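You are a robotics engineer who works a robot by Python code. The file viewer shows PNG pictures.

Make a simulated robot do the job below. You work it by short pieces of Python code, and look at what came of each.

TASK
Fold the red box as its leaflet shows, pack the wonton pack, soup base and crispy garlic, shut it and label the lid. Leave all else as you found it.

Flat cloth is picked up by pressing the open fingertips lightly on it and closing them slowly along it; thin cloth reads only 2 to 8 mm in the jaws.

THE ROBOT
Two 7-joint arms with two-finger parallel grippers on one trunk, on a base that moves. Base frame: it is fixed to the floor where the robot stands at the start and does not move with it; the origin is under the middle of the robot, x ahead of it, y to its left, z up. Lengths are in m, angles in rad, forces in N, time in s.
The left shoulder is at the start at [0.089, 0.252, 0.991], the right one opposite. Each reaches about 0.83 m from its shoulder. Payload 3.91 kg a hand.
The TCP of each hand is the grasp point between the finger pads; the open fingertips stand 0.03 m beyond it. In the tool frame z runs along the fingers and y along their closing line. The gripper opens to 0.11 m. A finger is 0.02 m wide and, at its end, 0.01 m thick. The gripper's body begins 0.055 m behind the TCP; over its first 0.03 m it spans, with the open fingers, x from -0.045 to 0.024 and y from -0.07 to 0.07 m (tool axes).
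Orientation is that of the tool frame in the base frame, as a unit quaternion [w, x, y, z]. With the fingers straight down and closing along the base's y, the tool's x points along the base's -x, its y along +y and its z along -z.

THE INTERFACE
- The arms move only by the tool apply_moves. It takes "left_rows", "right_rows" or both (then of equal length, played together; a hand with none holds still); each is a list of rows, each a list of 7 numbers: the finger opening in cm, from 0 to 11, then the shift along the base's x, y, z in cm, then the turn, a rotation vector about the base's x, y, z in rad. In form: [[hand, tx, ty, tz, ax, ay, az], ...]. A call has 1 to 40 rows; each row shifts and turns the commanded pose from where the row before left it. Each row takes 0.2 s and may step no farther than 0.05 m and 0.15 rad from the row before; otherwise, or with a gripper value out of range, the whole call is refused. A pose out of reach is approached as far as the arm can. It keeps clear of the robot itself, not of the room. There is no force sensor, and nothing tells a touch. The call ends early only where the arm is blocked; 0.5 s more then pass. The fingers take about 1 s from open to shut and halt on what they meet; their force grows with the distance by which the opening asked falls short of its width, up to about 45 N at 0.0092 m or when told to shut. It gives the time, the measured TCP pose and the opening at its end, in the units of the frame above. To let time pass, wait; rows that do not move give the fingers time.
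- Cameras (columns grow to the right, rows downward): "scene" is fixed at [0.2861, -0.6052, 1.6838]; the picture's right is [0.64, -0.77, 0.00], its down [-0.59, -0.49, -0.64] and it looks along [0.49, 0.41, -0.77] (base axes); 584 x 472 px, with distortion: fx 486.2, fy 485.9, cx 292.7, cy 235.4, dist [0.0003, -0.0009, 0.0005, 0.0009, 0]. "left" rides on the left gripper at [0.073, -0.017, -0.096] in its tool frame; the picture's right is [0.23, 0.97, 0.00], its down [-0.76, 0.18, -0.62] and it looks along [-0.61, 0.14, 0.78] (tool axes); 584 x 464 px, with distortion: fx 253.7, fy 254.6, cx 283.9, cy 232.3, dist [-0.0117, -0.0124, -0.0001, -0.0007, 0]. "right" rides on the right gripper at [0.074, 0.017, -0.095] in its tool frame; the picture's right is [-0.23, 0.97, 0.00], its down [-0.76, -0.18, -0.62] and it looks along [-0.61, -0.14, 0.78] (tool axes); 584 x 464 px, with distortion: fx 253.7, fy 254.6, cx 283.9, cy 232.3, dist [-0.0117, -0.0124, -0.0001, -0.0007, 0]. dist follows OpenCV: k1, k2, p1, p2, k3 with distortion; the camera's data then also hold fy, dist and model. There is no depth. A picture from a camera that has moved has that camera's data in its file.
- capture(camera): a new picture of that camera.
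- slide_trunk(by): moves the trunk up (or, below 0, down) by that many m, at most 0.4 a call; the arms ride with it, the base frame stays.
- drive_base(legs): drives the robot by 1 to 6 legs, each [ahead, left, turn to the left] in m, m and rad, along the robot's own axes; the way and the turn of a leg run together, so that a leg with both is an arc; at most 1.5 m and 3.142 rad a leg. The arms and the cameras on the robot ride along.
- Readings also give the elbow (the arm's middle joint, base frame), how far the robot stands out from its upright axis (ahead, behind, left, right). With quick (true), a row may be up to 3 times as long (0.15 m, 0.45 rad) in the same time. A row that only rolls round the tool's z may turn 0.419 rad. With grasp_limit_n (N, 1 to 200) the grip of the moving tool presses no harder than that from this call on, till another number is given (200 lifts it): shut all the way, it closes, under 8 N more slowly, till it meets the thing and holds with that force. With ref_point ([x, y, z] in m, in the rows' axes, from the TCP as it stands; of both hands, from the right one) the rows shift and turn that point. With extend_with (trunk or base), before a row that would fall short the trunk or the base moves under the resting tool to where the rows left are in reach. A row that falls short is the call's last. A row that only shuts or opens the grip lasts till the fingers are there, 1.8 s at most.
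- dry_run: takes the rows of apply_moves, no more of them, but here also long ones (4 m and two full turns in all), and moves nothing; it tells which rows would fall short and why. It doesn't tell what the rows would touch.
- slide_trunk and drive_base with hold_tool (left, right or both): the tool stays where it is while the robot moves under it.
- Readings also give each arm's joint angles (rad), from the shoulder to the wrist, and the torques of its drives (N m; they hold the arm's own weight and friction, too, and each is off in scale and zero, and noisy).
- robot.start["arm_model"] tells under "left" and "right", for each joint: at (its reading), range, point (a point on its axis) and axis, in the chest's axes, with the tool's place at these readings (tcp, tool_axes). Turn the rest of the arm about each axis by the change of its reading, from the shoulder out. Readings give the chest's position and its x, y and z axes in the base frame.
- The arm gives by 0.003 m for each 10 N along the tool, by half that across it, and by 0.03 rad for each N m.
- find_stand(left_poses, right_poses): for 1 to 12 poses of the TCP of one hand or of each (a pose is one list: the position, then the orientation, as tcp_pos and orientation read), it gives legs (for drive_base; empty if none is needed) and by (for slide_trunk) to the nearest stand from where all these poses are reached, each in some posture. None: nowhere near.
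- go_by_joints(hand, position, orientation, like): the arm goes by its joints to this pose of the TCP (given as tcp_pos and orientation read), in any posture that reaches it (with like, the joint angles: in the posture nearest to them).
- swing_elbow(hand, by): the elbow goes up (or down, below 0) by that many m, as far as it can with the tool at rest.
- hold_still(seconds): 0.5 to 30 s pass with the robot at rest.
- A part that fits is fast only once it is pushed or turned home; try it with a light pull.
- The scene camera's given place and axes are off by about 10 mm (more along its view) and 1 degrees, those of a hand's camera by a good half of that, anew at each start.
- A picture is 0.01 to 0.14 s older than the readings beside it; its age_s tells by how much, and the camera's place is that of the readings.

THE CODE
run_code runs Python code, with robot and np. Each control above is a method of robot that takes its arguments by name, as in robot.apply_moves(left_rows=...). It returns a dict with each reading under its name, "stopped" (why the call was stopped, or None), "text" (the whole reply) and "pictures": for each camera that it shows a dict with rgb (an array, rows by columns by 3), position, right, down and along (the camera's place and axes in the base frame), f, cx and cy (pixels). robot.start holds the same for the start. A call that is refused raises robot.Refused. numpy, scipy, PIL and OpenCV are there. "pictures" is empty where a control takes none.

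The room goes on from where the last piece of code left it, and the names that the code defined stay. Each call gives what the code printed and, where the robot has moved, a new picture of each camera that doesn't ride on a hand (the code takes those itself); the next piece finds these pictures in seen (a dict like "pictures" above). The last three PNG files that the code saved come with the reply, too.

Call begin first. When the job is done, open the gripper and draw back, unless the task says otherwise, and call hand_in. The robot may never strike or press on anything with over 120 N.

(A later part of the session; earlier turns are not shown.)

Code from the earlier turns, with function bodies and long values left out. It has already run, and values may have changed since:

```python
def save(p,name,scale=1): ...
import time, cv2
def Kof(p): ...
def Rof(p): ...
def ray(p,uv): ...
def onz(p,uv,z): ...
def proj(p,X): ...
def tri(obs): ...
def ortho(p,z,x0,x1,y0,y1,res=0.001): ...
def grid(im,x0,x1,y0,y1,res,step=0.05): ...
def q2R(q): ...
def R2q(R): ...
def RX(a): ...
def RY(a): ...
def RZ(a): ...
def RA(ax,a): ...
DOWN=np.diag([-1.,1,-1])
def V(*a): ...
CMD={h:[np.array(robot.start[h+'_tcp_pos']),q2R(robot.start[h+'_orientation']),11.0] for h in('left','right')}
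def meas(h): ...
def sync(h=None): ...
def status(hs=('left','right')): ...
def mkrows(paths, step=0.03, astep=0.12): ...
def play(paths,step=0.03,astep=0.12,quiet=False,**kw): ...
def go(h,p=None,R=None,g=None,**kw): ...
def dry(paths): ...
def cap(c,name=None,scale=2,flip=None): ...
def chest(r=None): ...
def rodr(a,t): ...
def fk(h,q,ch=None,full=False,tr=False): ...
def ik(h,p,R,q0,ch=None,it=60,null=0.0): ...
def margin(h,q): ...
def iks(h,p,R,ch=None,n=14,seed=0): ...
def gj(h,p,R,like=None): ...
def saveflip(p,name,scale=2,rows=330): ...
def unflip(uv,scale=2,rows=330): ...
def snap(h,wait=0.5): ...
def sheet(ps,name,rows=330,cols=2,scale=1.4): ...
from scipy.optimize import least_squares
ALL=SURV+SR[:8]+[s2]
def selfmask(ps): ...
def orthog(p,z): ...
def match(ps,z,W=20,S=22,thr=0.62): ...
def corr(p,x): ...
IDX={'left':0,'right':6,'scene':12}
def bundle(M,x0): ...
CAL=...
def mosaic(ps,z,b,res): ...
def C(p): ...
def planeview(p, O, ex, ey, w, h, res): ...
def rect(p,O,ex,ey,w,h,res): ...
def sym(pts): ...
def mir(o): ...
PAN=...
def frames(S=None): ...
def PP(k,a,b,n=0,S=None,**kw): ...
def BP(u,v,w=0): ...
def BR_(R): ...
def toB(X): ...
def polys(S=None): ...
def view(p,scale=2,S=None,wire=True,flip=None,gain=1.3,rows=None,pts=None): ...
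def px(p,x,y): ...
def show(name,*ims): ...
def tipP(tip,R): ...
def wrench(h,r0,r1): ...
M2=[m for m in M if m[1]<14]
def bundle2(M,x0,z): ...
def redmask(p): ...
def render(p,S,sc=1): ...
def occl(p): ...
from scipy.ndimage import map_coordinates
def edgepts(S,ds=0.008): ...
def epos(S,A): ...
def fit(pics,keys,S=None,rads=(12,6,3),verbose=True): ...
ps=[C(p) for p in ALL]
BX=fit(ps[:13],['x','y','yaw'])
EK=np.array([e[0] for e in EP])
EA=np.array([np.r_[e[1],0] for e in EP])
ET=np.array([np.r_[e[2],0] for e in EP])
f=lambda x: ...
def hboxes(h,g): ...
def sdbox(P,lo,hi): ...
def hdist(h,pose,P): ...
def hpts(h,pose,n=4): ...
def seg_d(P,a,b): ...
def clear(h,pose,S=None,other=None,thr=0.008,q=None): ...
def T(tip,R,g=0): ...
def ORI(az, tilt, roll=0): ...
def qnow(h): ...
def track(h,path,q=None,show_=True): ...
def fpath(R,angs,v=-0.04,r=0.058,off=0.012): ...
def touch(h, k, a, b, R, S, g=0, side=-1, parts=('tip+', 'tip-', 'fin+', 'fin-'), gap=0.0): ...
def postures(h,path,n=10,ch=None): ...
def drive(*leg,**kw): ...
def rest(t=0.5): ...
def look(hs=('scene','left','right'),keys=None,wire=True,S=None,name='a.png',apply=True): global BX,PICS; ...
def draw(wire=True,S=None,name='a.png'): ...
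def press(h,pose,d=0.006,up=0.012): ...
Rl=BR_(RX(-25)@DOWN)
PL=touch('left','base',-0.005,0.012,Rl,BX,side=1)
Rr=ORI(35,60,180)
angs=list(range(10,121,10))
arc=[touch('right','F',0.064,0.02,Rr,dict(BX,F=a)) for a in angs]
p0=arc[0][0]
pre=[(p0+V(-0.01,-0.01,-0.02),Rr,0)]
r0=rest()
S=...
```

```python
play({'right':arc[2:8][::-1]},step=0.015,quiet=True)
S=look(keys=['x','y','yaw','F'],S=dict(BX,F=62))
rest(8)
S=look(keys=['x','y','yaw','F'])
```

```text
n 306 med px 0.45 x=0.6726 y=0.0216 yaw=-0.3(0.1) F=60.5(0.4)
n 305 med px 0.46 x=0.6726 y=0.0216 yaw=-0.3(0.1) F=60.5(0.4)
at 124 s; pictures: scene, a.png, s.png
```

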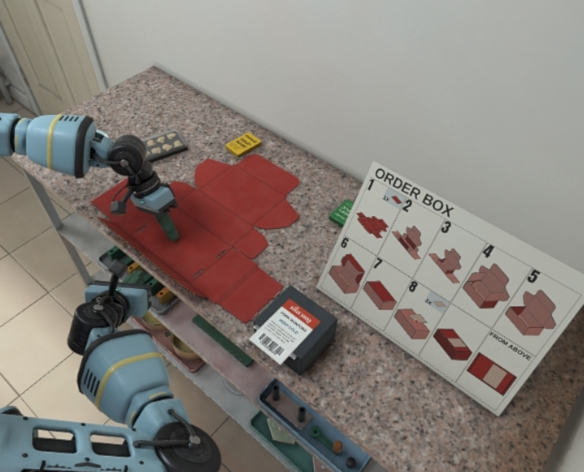

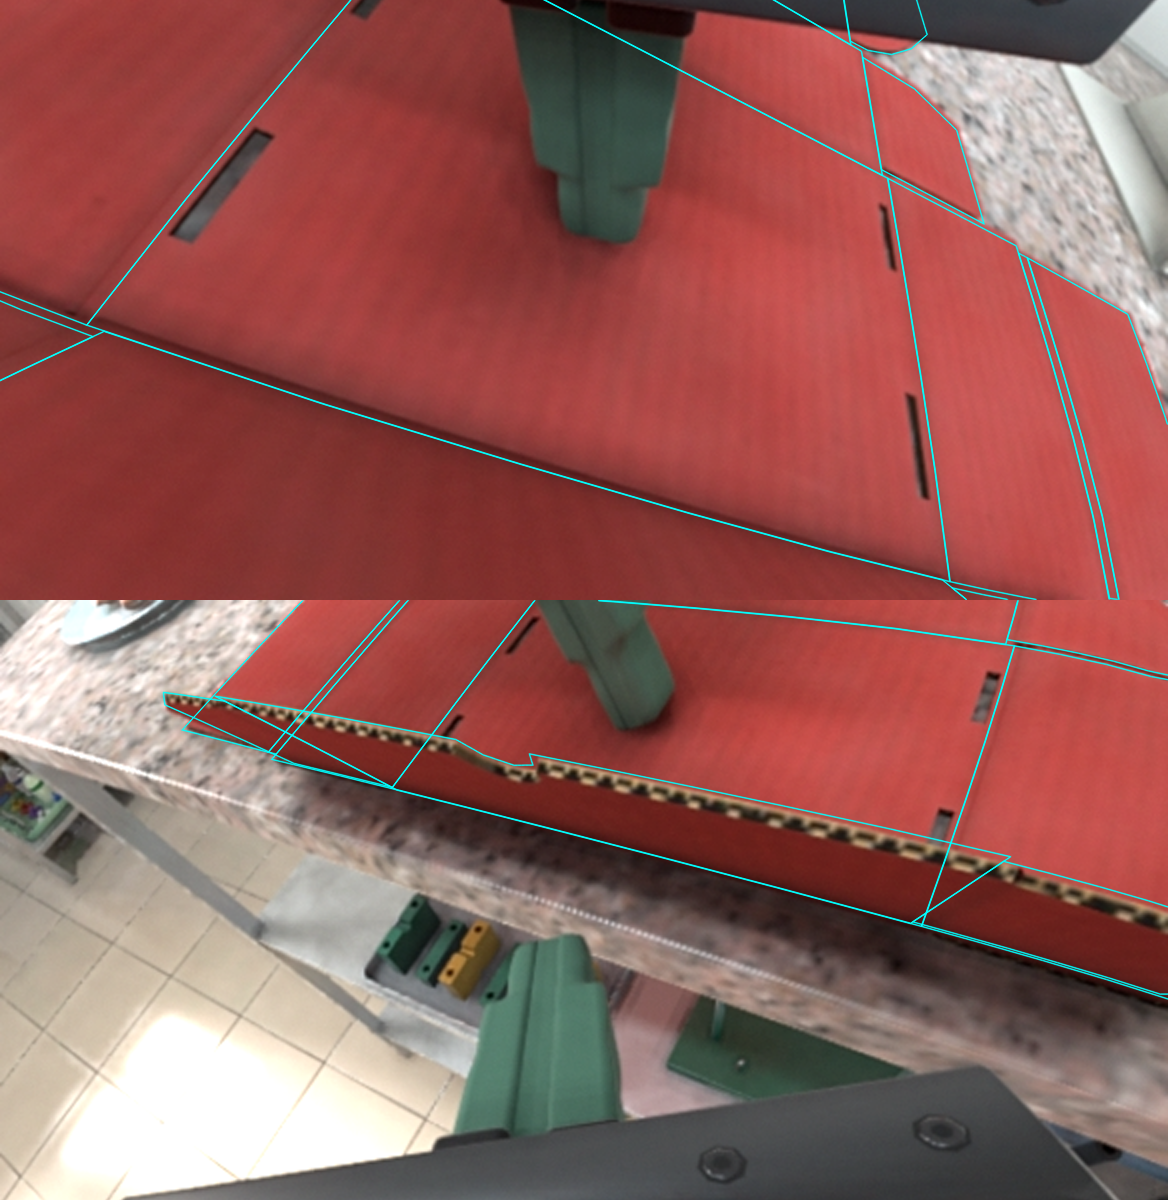

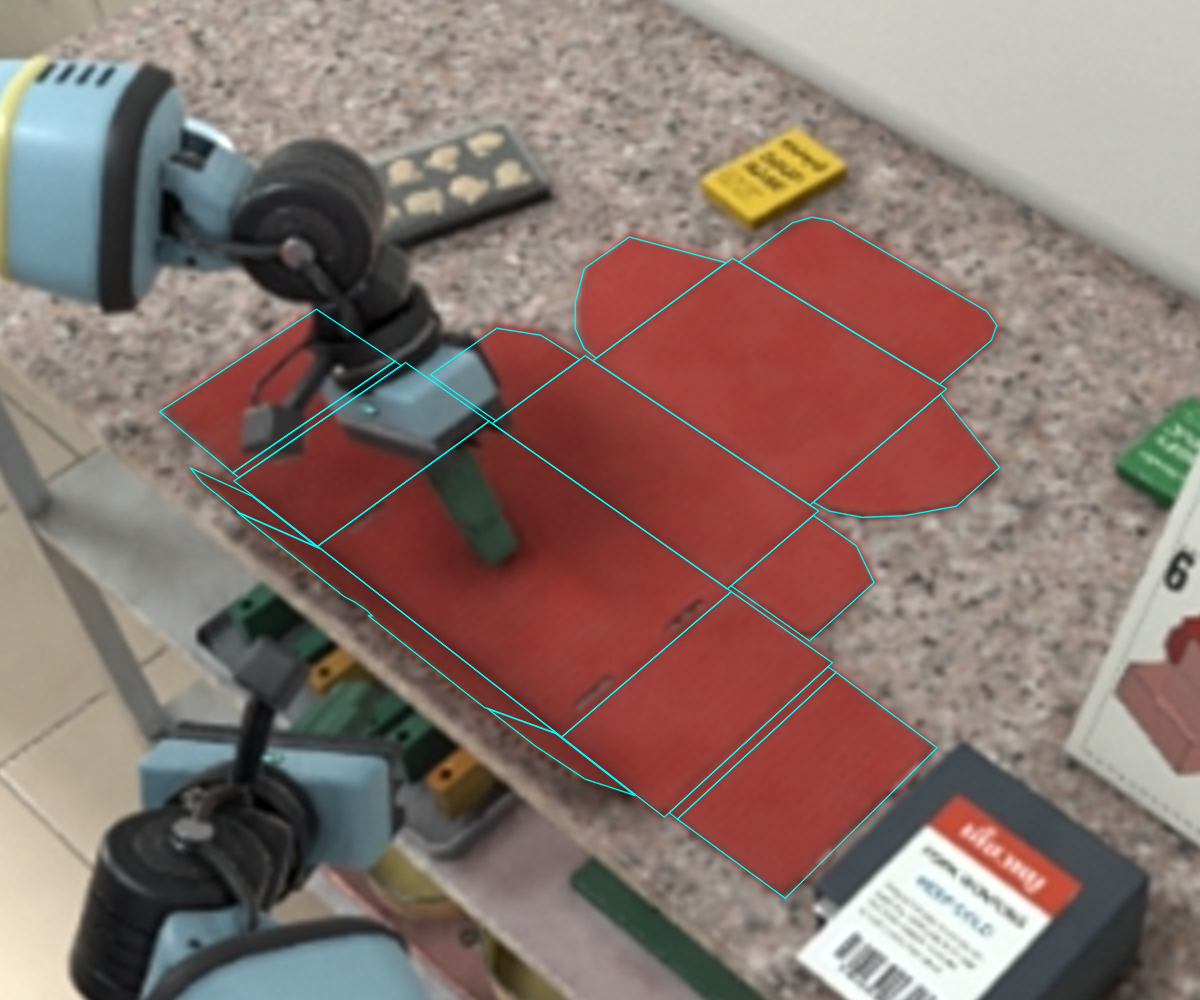

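```python
go('left',CMD['left'][0]+V(0,0,0.025),quiet=True)
Rl=BR_(RX(-15)@DOWN); PL=touch('left','base',0.008,0.008,Rl,BX,side=1)
press('left',PL,0.011)
S=look(keys=['x','y','yaw','F'])
angs=[50,60,70,80,90,100,107,114,121]; arc=[touch('right','F',0.062,0.022,Rr,dict(BX,F=a)) for a in angs]
print(clear('right',arc[-1],dict(BX,F=121),other=PL,thr=0.003),clear('left',PL,dict(BX,F=125)))
r=dry({'right':arc})
if 'every row' in r['text']:
    r0=rest(); play({'right':arc},step=0.008); print(wrench('right',r0,rest()))
    S=look(keys=['x','y','yaw','F','pitch','z'],S=dict(BX,F=120),apply=False,name='b.png')
    play({'right':arc[2:-1][::-1]},step=0.015,quiet=True)
    S=look(keys=['x','y','yaw','F'],S=dict(BX,F=87))
```

```text
left press force [  4.2  -2.3 -19.3] err [-0.9 -0.1  9.4]
n 289 med px 0.47 x=0.6718 y=0.0220 yaw=-0.4(0.1) F=60.7(0.4)
{'tip+/F': -0.1} {'tip+/base': -0.2, 'tip-/base': 2.4, 'tip+/table': 2.4, 'tip-/table': 5.0}
every row is in reach
right p [ 0.6098 -0.0136  0.8737] err mm [-1.5  0.6  0.7] rot err [ 0.1 -0.1  0.1] gap 0.0 q [1.286, 0.639, -1.494, 1.897, 0.059, -0.75, -1.988] elbow [0.3644, -0.3881, 1.0242]
[12.6764  4.65    0.7967]
n 339 med px 0.23 x=0.6731 y=0.0202 yaw=-0.4(0.1) F=69.5(0.4) pitch=0.1(0.1) z=0.8041
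n 389 med px 0.51 x=0.6728 y=0.0211 yaw=-0.1(0.1) F=80.4(0.5)
at 137 s; pictures: scene, b.png, a.png, s.png
```

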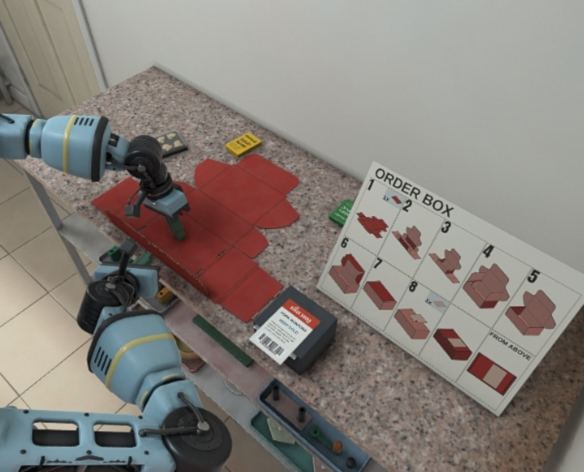

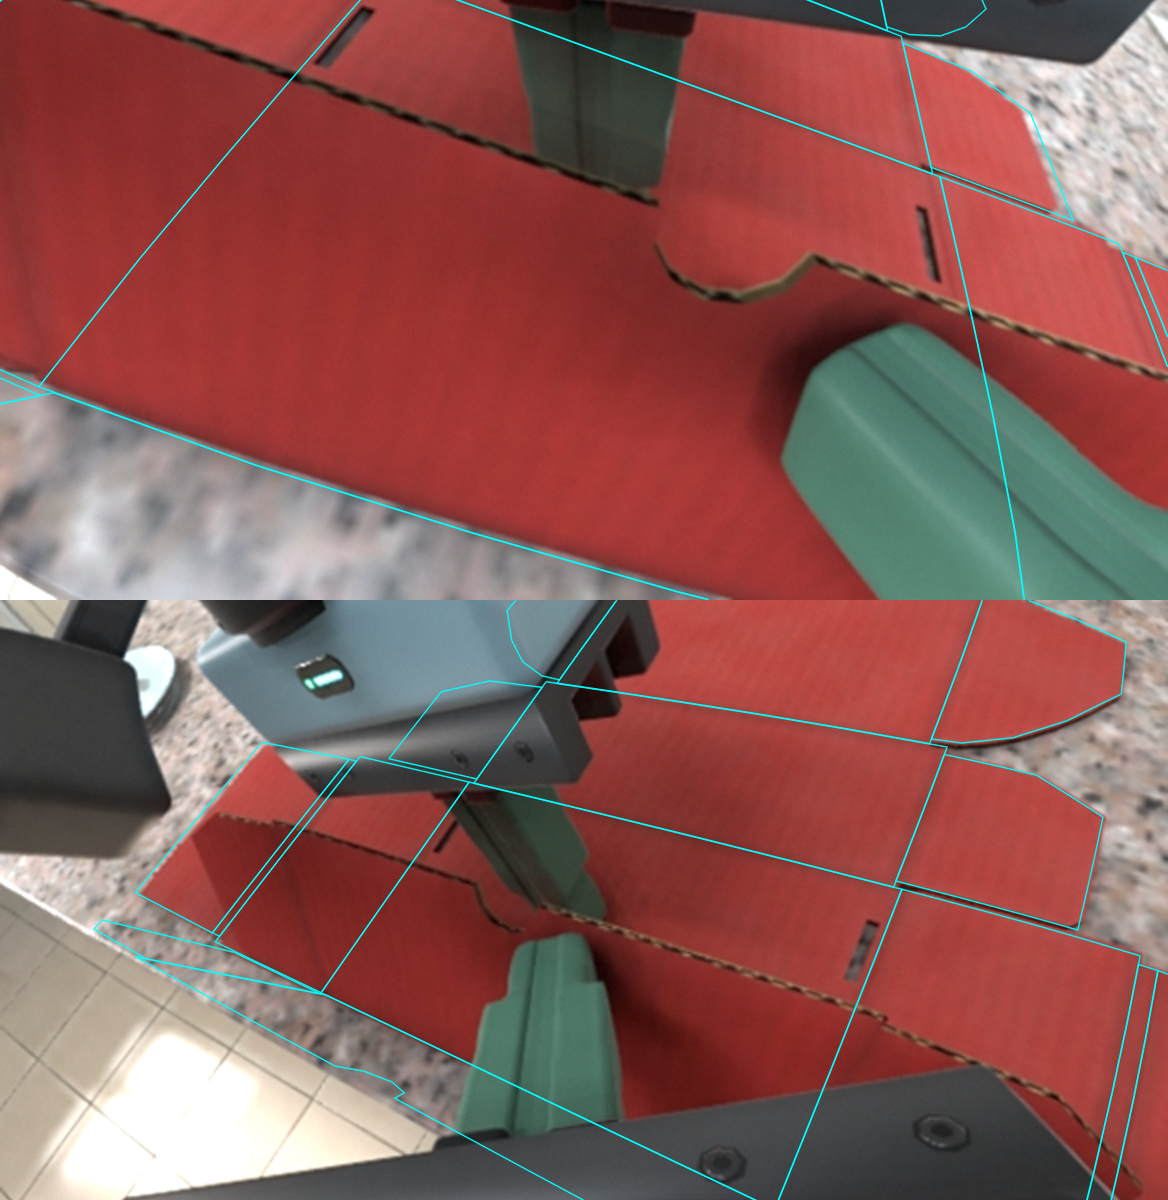

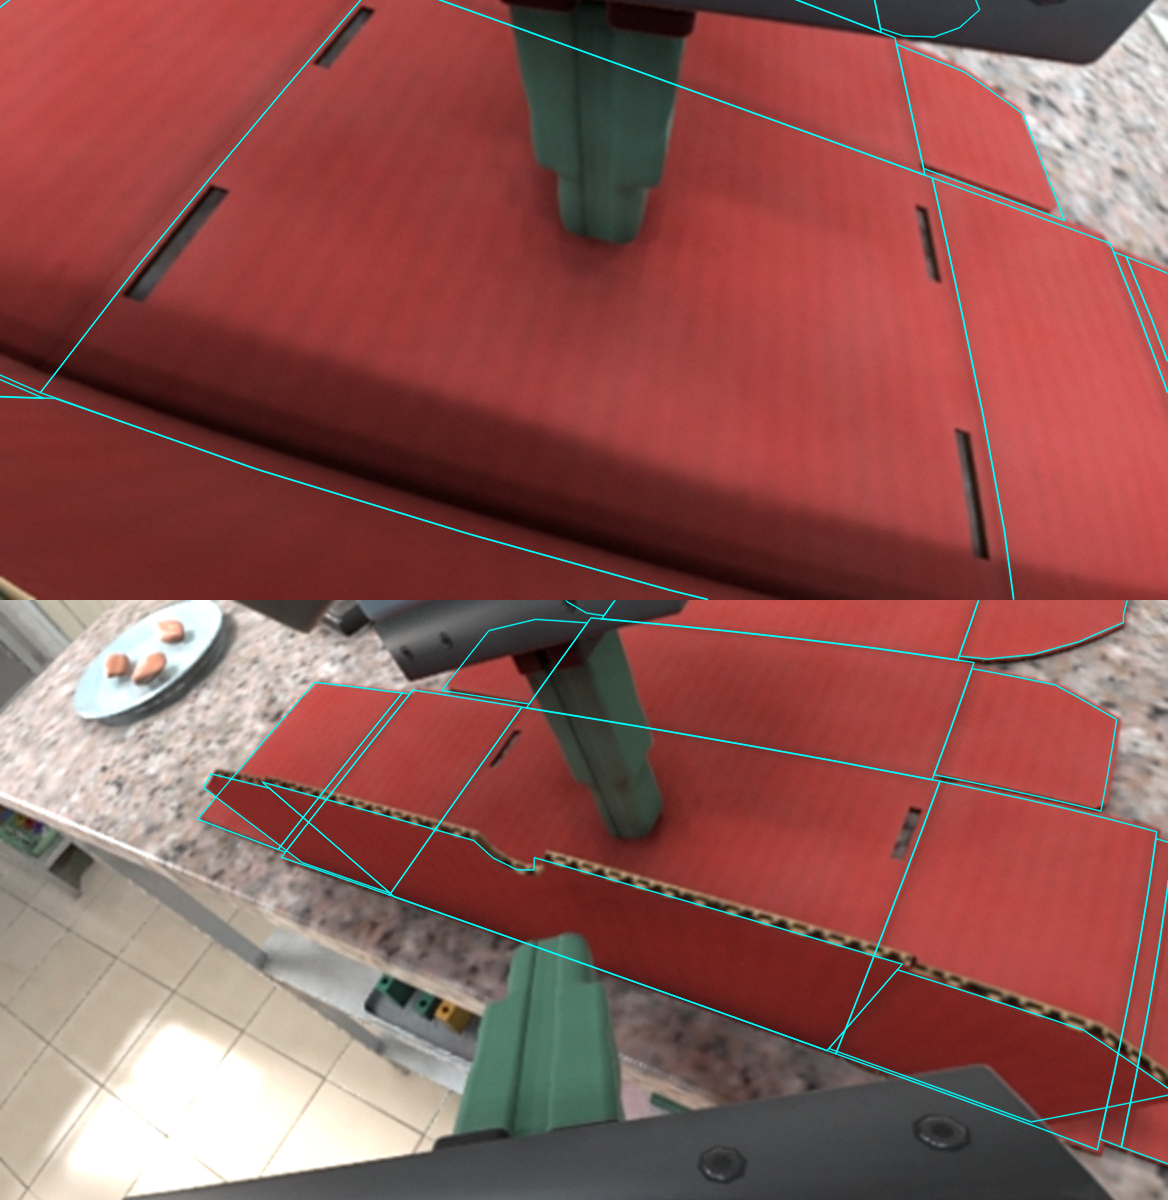

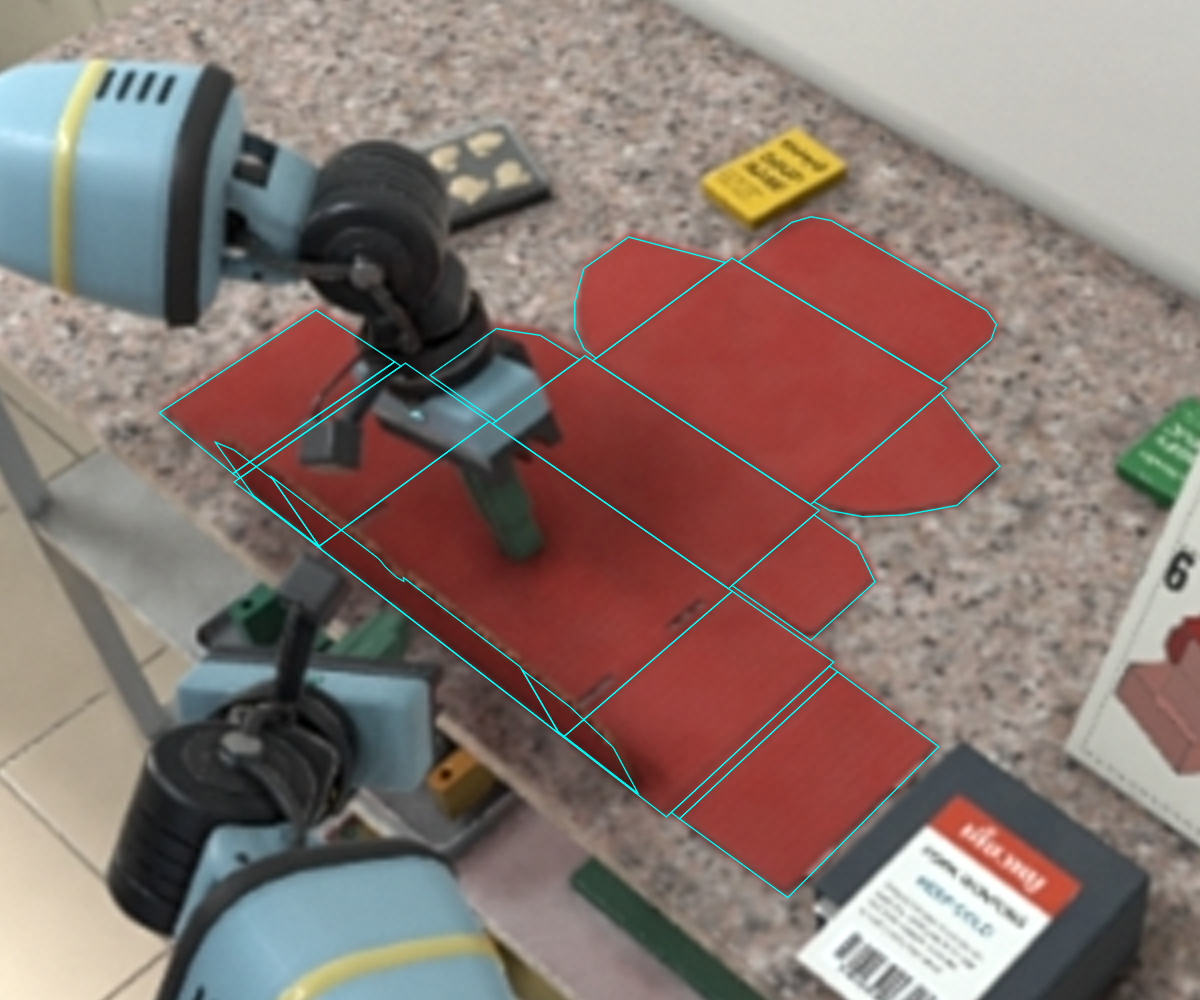

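```python
def fingers_overlay(p,g,pose,scale=3):
    im=view(p,scale,wire=False,flip=False)
    for nm,lo,hi in hboxes(p['hand'],g)[:2]:
        c=np.array([[x,y,z] for x in(lo[0],hi[0]) for y in(lo[1],hi[1]) for z in(lo[2],hi[2])]); uv=(proj(p,pose[0]+c@pose[1].T)+.5)*scale-.5
        for i in range(8):
            for j in range(i):
                if bin(i^j).count('1')==1: cv2.line(im,tuple(map(int,uv[i])),tuple(map(int,uv[j])),(255,255,0),1,cv2.LINE_AA)
    return im[390:780,330:1380]
ims=[fingers_overlay(ps[1],11.04,(ps[1]['tcp'],ps[1]['Rt'])),fingers_overlay(PICS['left'],0,meas('left')),fingers_overlay(ps[7],11.02,(ps[7]['tcp'],ps[7]['Rt'])),fingers_overlay(PICS['right'],0,meas('right'))]
show('a.png',*ims)
```

```text
at 137 s; pictures: a.png
```

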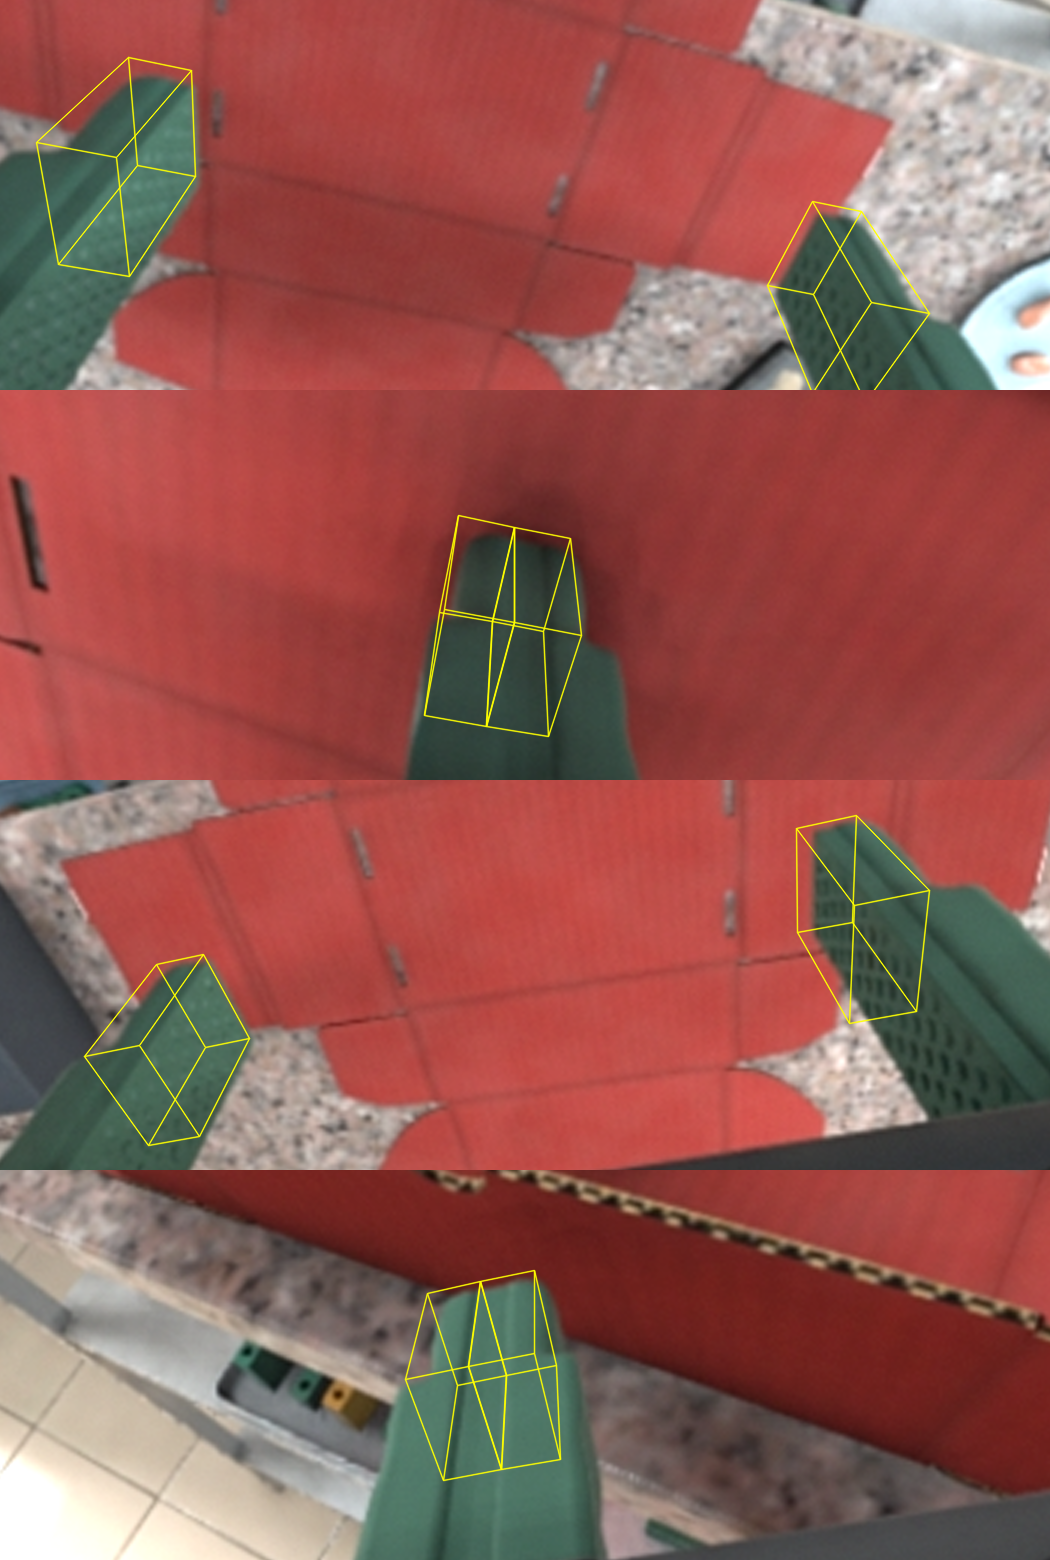

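```python
def cropuv(x,y,k): return np.array([(x+330+.5)/3-.5,(y-390*k+390+.5)/3-.5])
FO=[('left',ALL[1],V(-0.01,-0.0552,0.03),cropuv(194,178,0)),('left',ALL[1],V(-0.01,0.0552,0.03),cropuv(775,289,0)),('right',ALL[7],V(-0.01,-0.0551,0.03),cropuv(250,1038,2)),('right',ALL[7],V(-0.01,0.0551,0.03),cropuv(814,932,2))]
def bundle3(M,x0,z):
    pairs={}
    for i,j,a,b in M: pairs.setdefault((i,j),[]).append(np.r_[a,b])
    pairs={k:np.array(v) for k,v in pairs.items()}
    def f(x):
        ps=[corr(p,x[IDX[p['hand']]:][:6]) for p in ALL[:14]]; out=[]
        for (i,j),v in pairs.items():
            out.append((np.atleast_2d(onz(ps[i],v[:,:2],z))-np.atleast_2d(onz(ps[j],v[:,2:],z)))[:,:2].ravel()*1000/np.sqrt(max(1,len(v)/1.0))*0.5)
        out.append(x[:12]*np.tile([150,150,150,80,80,80],2))
        for h,p,X,uv in FO: out.append((proj(corr(p,x[IDX[h]:][:6]),p['tcp']+p['Rt']@X)-uv)*2)
        return np.concatenate(out)
    o=least_squares(f,x0,x_scale=0.01); print(o.cost,np.round(f(o.x)[-8:]/2,1)); return o.x
for z in (0.7985,0.8003): x=bundle3(M2,CAL[:12],z); print(z,x.reshape(2,6))
CAL[:12]=x; ZT=0.8003; BX['z']=ZT+0.0012
ps=[C(p) for p in ALL]
FLAT=dict(BX,x=0.6693,y=0.0234,yaw=-2.8,F=0)
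fit(ps[:6],['x','y','yaw','z'],FLAT); fit(ps[6:13],['x','y','yaw','z'],FLAT); fit(ps[14:],['x','y','yaw'],FLAT)
def visible(p,S,X):
    Fm=frames(S); vis=np.ones(len(X),bool); c=p['position']
    for k in PAN:
        o,R=Fm[k]; a=(c-o)@R; b=(X-o)@R; t=a[2]/(a[2]-b[:,2]+1e-12); q=a[:2]+t[:,None]*(b[:,:2]-a[:2])
        cand=np.where((t>0)&(t<1)&((1-t)*np.linalg.norm(X-c,axis=1)>0.005)&(EK!=k))[0]; O=np.array(PAN[k][3],np.float32)*1000
        for i in cand:
            if cv2.pointPolygonTest(O,(float(q[i,0]*1000),float(q[i,1]*1000)),True)>-1: vis[i]=False
    return vis
# free (cut) edges: on the silhouette of the flat blank
_S=dict(FLAT); _X=epos(_S,EA); _N=epos(_S,EA+np.c_[ET[:,1],-ET[:,0],np.zeros(len(ET))]*0.0012)-_X
_P=[np.array(P[:,:2]*1000,np.float32) for P in polys(_S).values()]
_in=lambda q:any(cv2.pointPolygonTest(P,(float(q[0]*1000),float(q[1]*1000)),False)>=0 for P in _P)
CUT=np.array([not(_in(x+n) and _in(x-n)) for x,n in zip(_X,_N)])
def fit(pics,keys,S=None,rads=(10,5,3),verbose=True,clicks=(),prior=0.05):
    S=dict(S or BX); pre=[(cv2.GaussianBlur(redmask(p),(0,0),0.7),occl(p)) for p in pics]
    for rad in rads:
        X=epos(S,EA); X2=epos(S,EA+ET*0.002); obs=[]
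        for p,(rm,oc) in zip(pics,pre):
            m=render(p,S,2); uv=proj(p,X); t=proj(p,X2)-uv; t/=np.linalg.norm(t,axis=1,keepdims=True)+1e-9; n=np.c_[t[:,1],-t[:,0]]
            smp=lambda im,q,o=1,sc=1: map_coordinates(im,[(q[...,1]+.5)*sc-.5,(q[...,0]+.5)*sc-.5],order=o,cval=0)
            a=smp(m,uv+2.5*n,0,2)>0; b=smp(m,uv-2.5*n,0,2)>0; vis=visible(p,S,X)
            n[a&~b]*=-1; inim=(uv[:,0]>3)&(uv[:,1]>3)&(uv[:,0]<580)&(uv[:,1]<460)
            ok=(a!=b)&(smp(m,uv+5*n,0,2)==0)&inim&vis
            ts=np.arange(-rad-2,rad+2.01,0.5); q=uv[:,None]+ts[None,:,None]*n[:,None]
            v=smp(rm,q); o=smp(oc,q,0); idx=[];tg=[]
            for i in np.where(ok)[0]:
                c=np.where((v[i,:-1]>0.36)&(v[i,1:]<=0.36))[0]
                c=[j for j in c if j>=4 and j<len(ts)-4 and v[i,j+3]<0.3 and v[i,j-3]>0.4 and not o[i,j-2:j+4].any()]
                if not c: continue
                j=min(c,key=lambda j:abs(ts[j])); d=ts[j]+0.5*(v[i,j]-0.36)/(v[i,j]-v[i,j+1])
                idx.append(i); tg.append(uv[i]+d*n[i])
            ts=np.arange(-rad-8,rad+8.01,0.5); q=uv[:,None]+ts[None,:,None]*n[:,None]
            v=np.mean([smp(rm,q+k*t[:,None]) for k in(-2,0,2)],0); o=smp(oc,q,0)
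            for i in np.where(a&b&inim&vis&CUT)[0]:
                w=int(np.clip(0.002/np.linalg.norm(X[i]-p['position'])*p['f']+4,4,14))
                J=np.arange(16,len(ts)-16); sc_=np.minimum(v[i,J-w],v[i,J+w])-v[i,J]; j=J[sc_.argmax()]
                if sc_.max()>(0.05 if p['hand']=='scene' else 0.1) and min(v[i,j-w],v[i,j+w])>0.42 and not o[i,j]:
                    ww=np.maximum(0,min(v[i,j-w],v[i,j+w])-v[i,j-w:j+w+1]); idx.append(i); tg.append(uv[i]+(ww@ts[j-w:j+w+1])/ww.sum()*n[i])
            if idx: obs.append((p,np.array(idx),np.array(tg),n[idx]))
        scl=np.array([0.001 if k in 'xyz' else 1 for k in keys]); x0=np.array([S[k] for k in keys])
        def f(x):
            S1=dict(S,**dict(zip(keys,x0+x*scl))); X=epos(S1,EA)
            return np.concatenate([((np.atleast_2d(proj(p,X[i]))-tg)*n).sum(1)*min(1,np.linalg.norm(p['position']-BP(0,0))/0.25) for p,i,tg,n in obs]+[np.tile(proj(p,PP(k,a,b,S=S1))-uv,3) for p,uv,k,a,b in clicks]+[x*prior])
        o=least_squares(f,np.zeros(len(keys)),loss='cauchy',f_scale=max(0.7,rad/6),max_nfev=25)
        S.update({k:float(v) for k,v in zip(keys,x0+o.x*scl)})
    if verbose:
        e=f(o.x)[:-len(keys)]; sd=np.sqrt(np.diag(np.linalg.inv(o.jac.T@o.jac+1e-9*np.eye(len(keys)))))
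        print('n',len(e),'med px %.2f'%np.median(np.abs(e)),' '.join('%s=%.4f'%(k,S[k]) if k in 'xyz' else '%s=%.1f(%.1f)'%(k,S[k],d) for k,d in zip(keys,sd)))
    return S
S=look(keys=['x','y','yaw','F'],S=dict(BX,F=85))
for h in PICS: fit([PICS[h]],['x','y','yaw','F'])
```

```text
42.83181278906949 [ 0.4 -0.  -0.5  0.1  0.9  0.2 -1.  -0.2]
0.7985 [[ 0.0018  0.0005  0.0087 -0.0028  0.0021  0.0054]
 [ 0.0047  0.0087  0.0047  0.0017 -0.0046 -0.0093]]
52.673861568939614 [ 0.7  0.  -0.9 -0.2  1.2  0.1 -1.3 -0.3]
0.8003 [[ 0.0019  0.0004  0.0081 -0.0047  0.0013  0.006 ]
 [ 0.0046  0.0086  0.0042  0.0002 -0.004  -0.0084]]
n 718 med px 0.46 x=0.6698 y=0.0228 yaw=-2.8(0.0) z=0.8011
n 867 med px 0.36 x=0.6695 y=0.0226 yaw=-2.8(0.0) z=0.8020
n 217 med px 0.19 x=0.6694 y=0.0237 yaw=-2.8(0.1)
n 445 med px 0.60 x=0.6724 y=0.0213 yaw=0.0(0.1) F=81.2(0.2)
n 284 med px 0.18 x=0.6741 y=0.0230 yaw=-0.4(0.1) F=82.1(0.4)
n 16 med px 0.12 x=0.6760 y=0.0233 yaw=-0.5(1.6) F=81.2(20.0)
n 149 med px 0.39 x=0.6715 y=0.0210 yaw=-0.1(0.1) F=81.8(0.2)
at 137 s; pictures: scene, a.png, s.png
```

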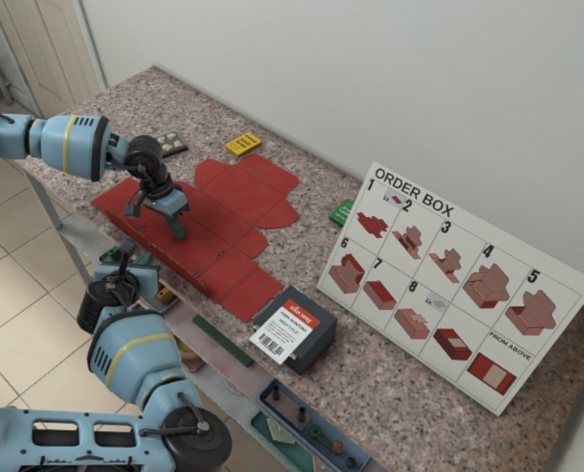

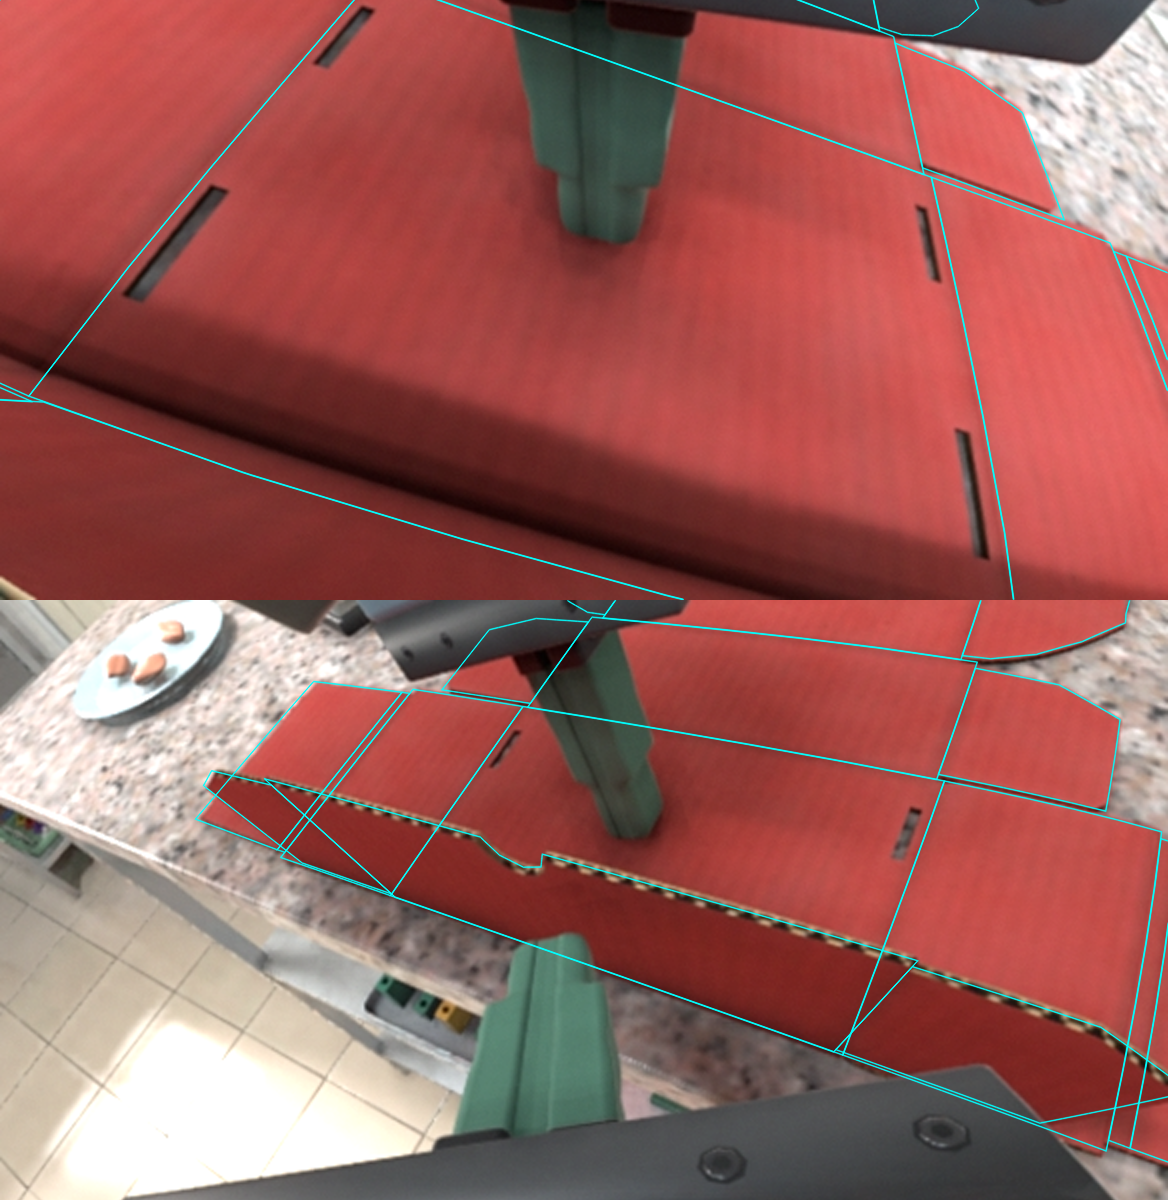

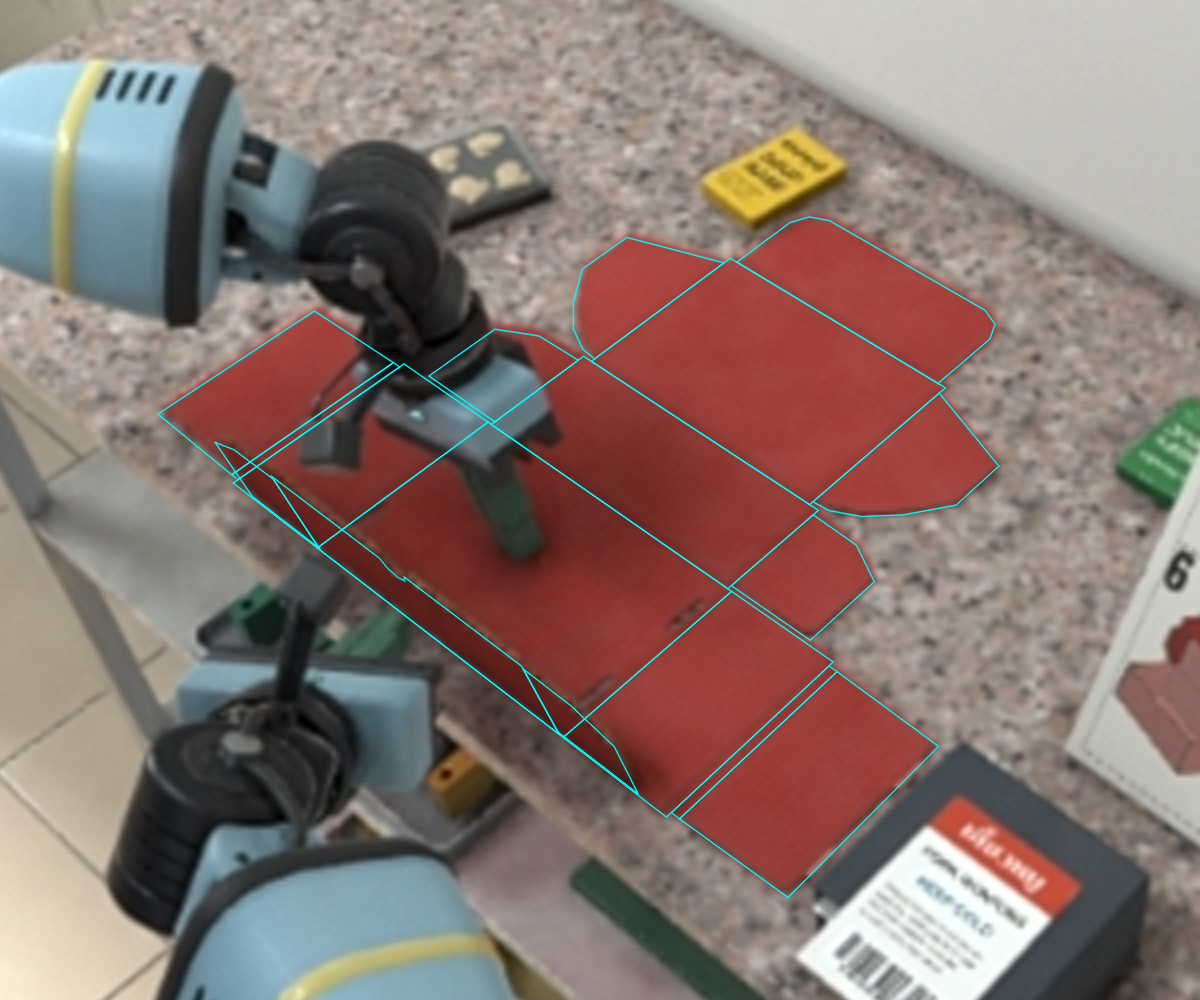

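```python
BX['x']=0.6728
angs=[70,80,90,100,110,118,124,130]; arc=[touch('right','F',0.062,0.022,Rr,dict(BX,F=a)) for a in angs]
print(clear('right',arc[-1],dict(BX,F=130),other=PL,thr=0.003),clear('left',PL,dict(BX,F=131)))
r=dry({'right':arc})
if 'every row' in r['text']:
    r0=rest(); play({'right':arc},step=0.008); print(wrench('right',r0,rest()))
    S=look(keys=['x','y','yaw','F'],S=dict(BX,F=128),apply=False,name='b.png')
    play({'right':arc[:-1][::-1]},step=0.015,quiet=True)
    S=look(keys=['x','y','yaw','F'],S=dict(BX,F=89))
```

```text
{'tip+/F': -0.1} {'tip+/base': 0.2, 'tip-/base': 2.8, 'tip+/table': 2.4, 'tip-/table': 5.0}
every row is in reach
right p [ 0.6178 -0.0154  0.8692] err mm [-2.8 -0.2  1.1] rot err [-0.   0.1  0.2] gap 0.0 q [1.288, 0.632, -1.494, 1.862, 0.063, -0.726, -1.99] elbow [0.3626, -0.3849, 1.024]
[10.5146  3.532   0.7218]
n 366 med px 0.30 x=0.6746 y=0.0221 yaw=-0.3(0.1) F=127.5(0.4)
n 428 med px 0.47 x=0.6729 y=0.0221 yaw=-0.2(0.1) F=91.3(0.2)
at 144 s; pictures: scene, b.png, a.png, s.png
```

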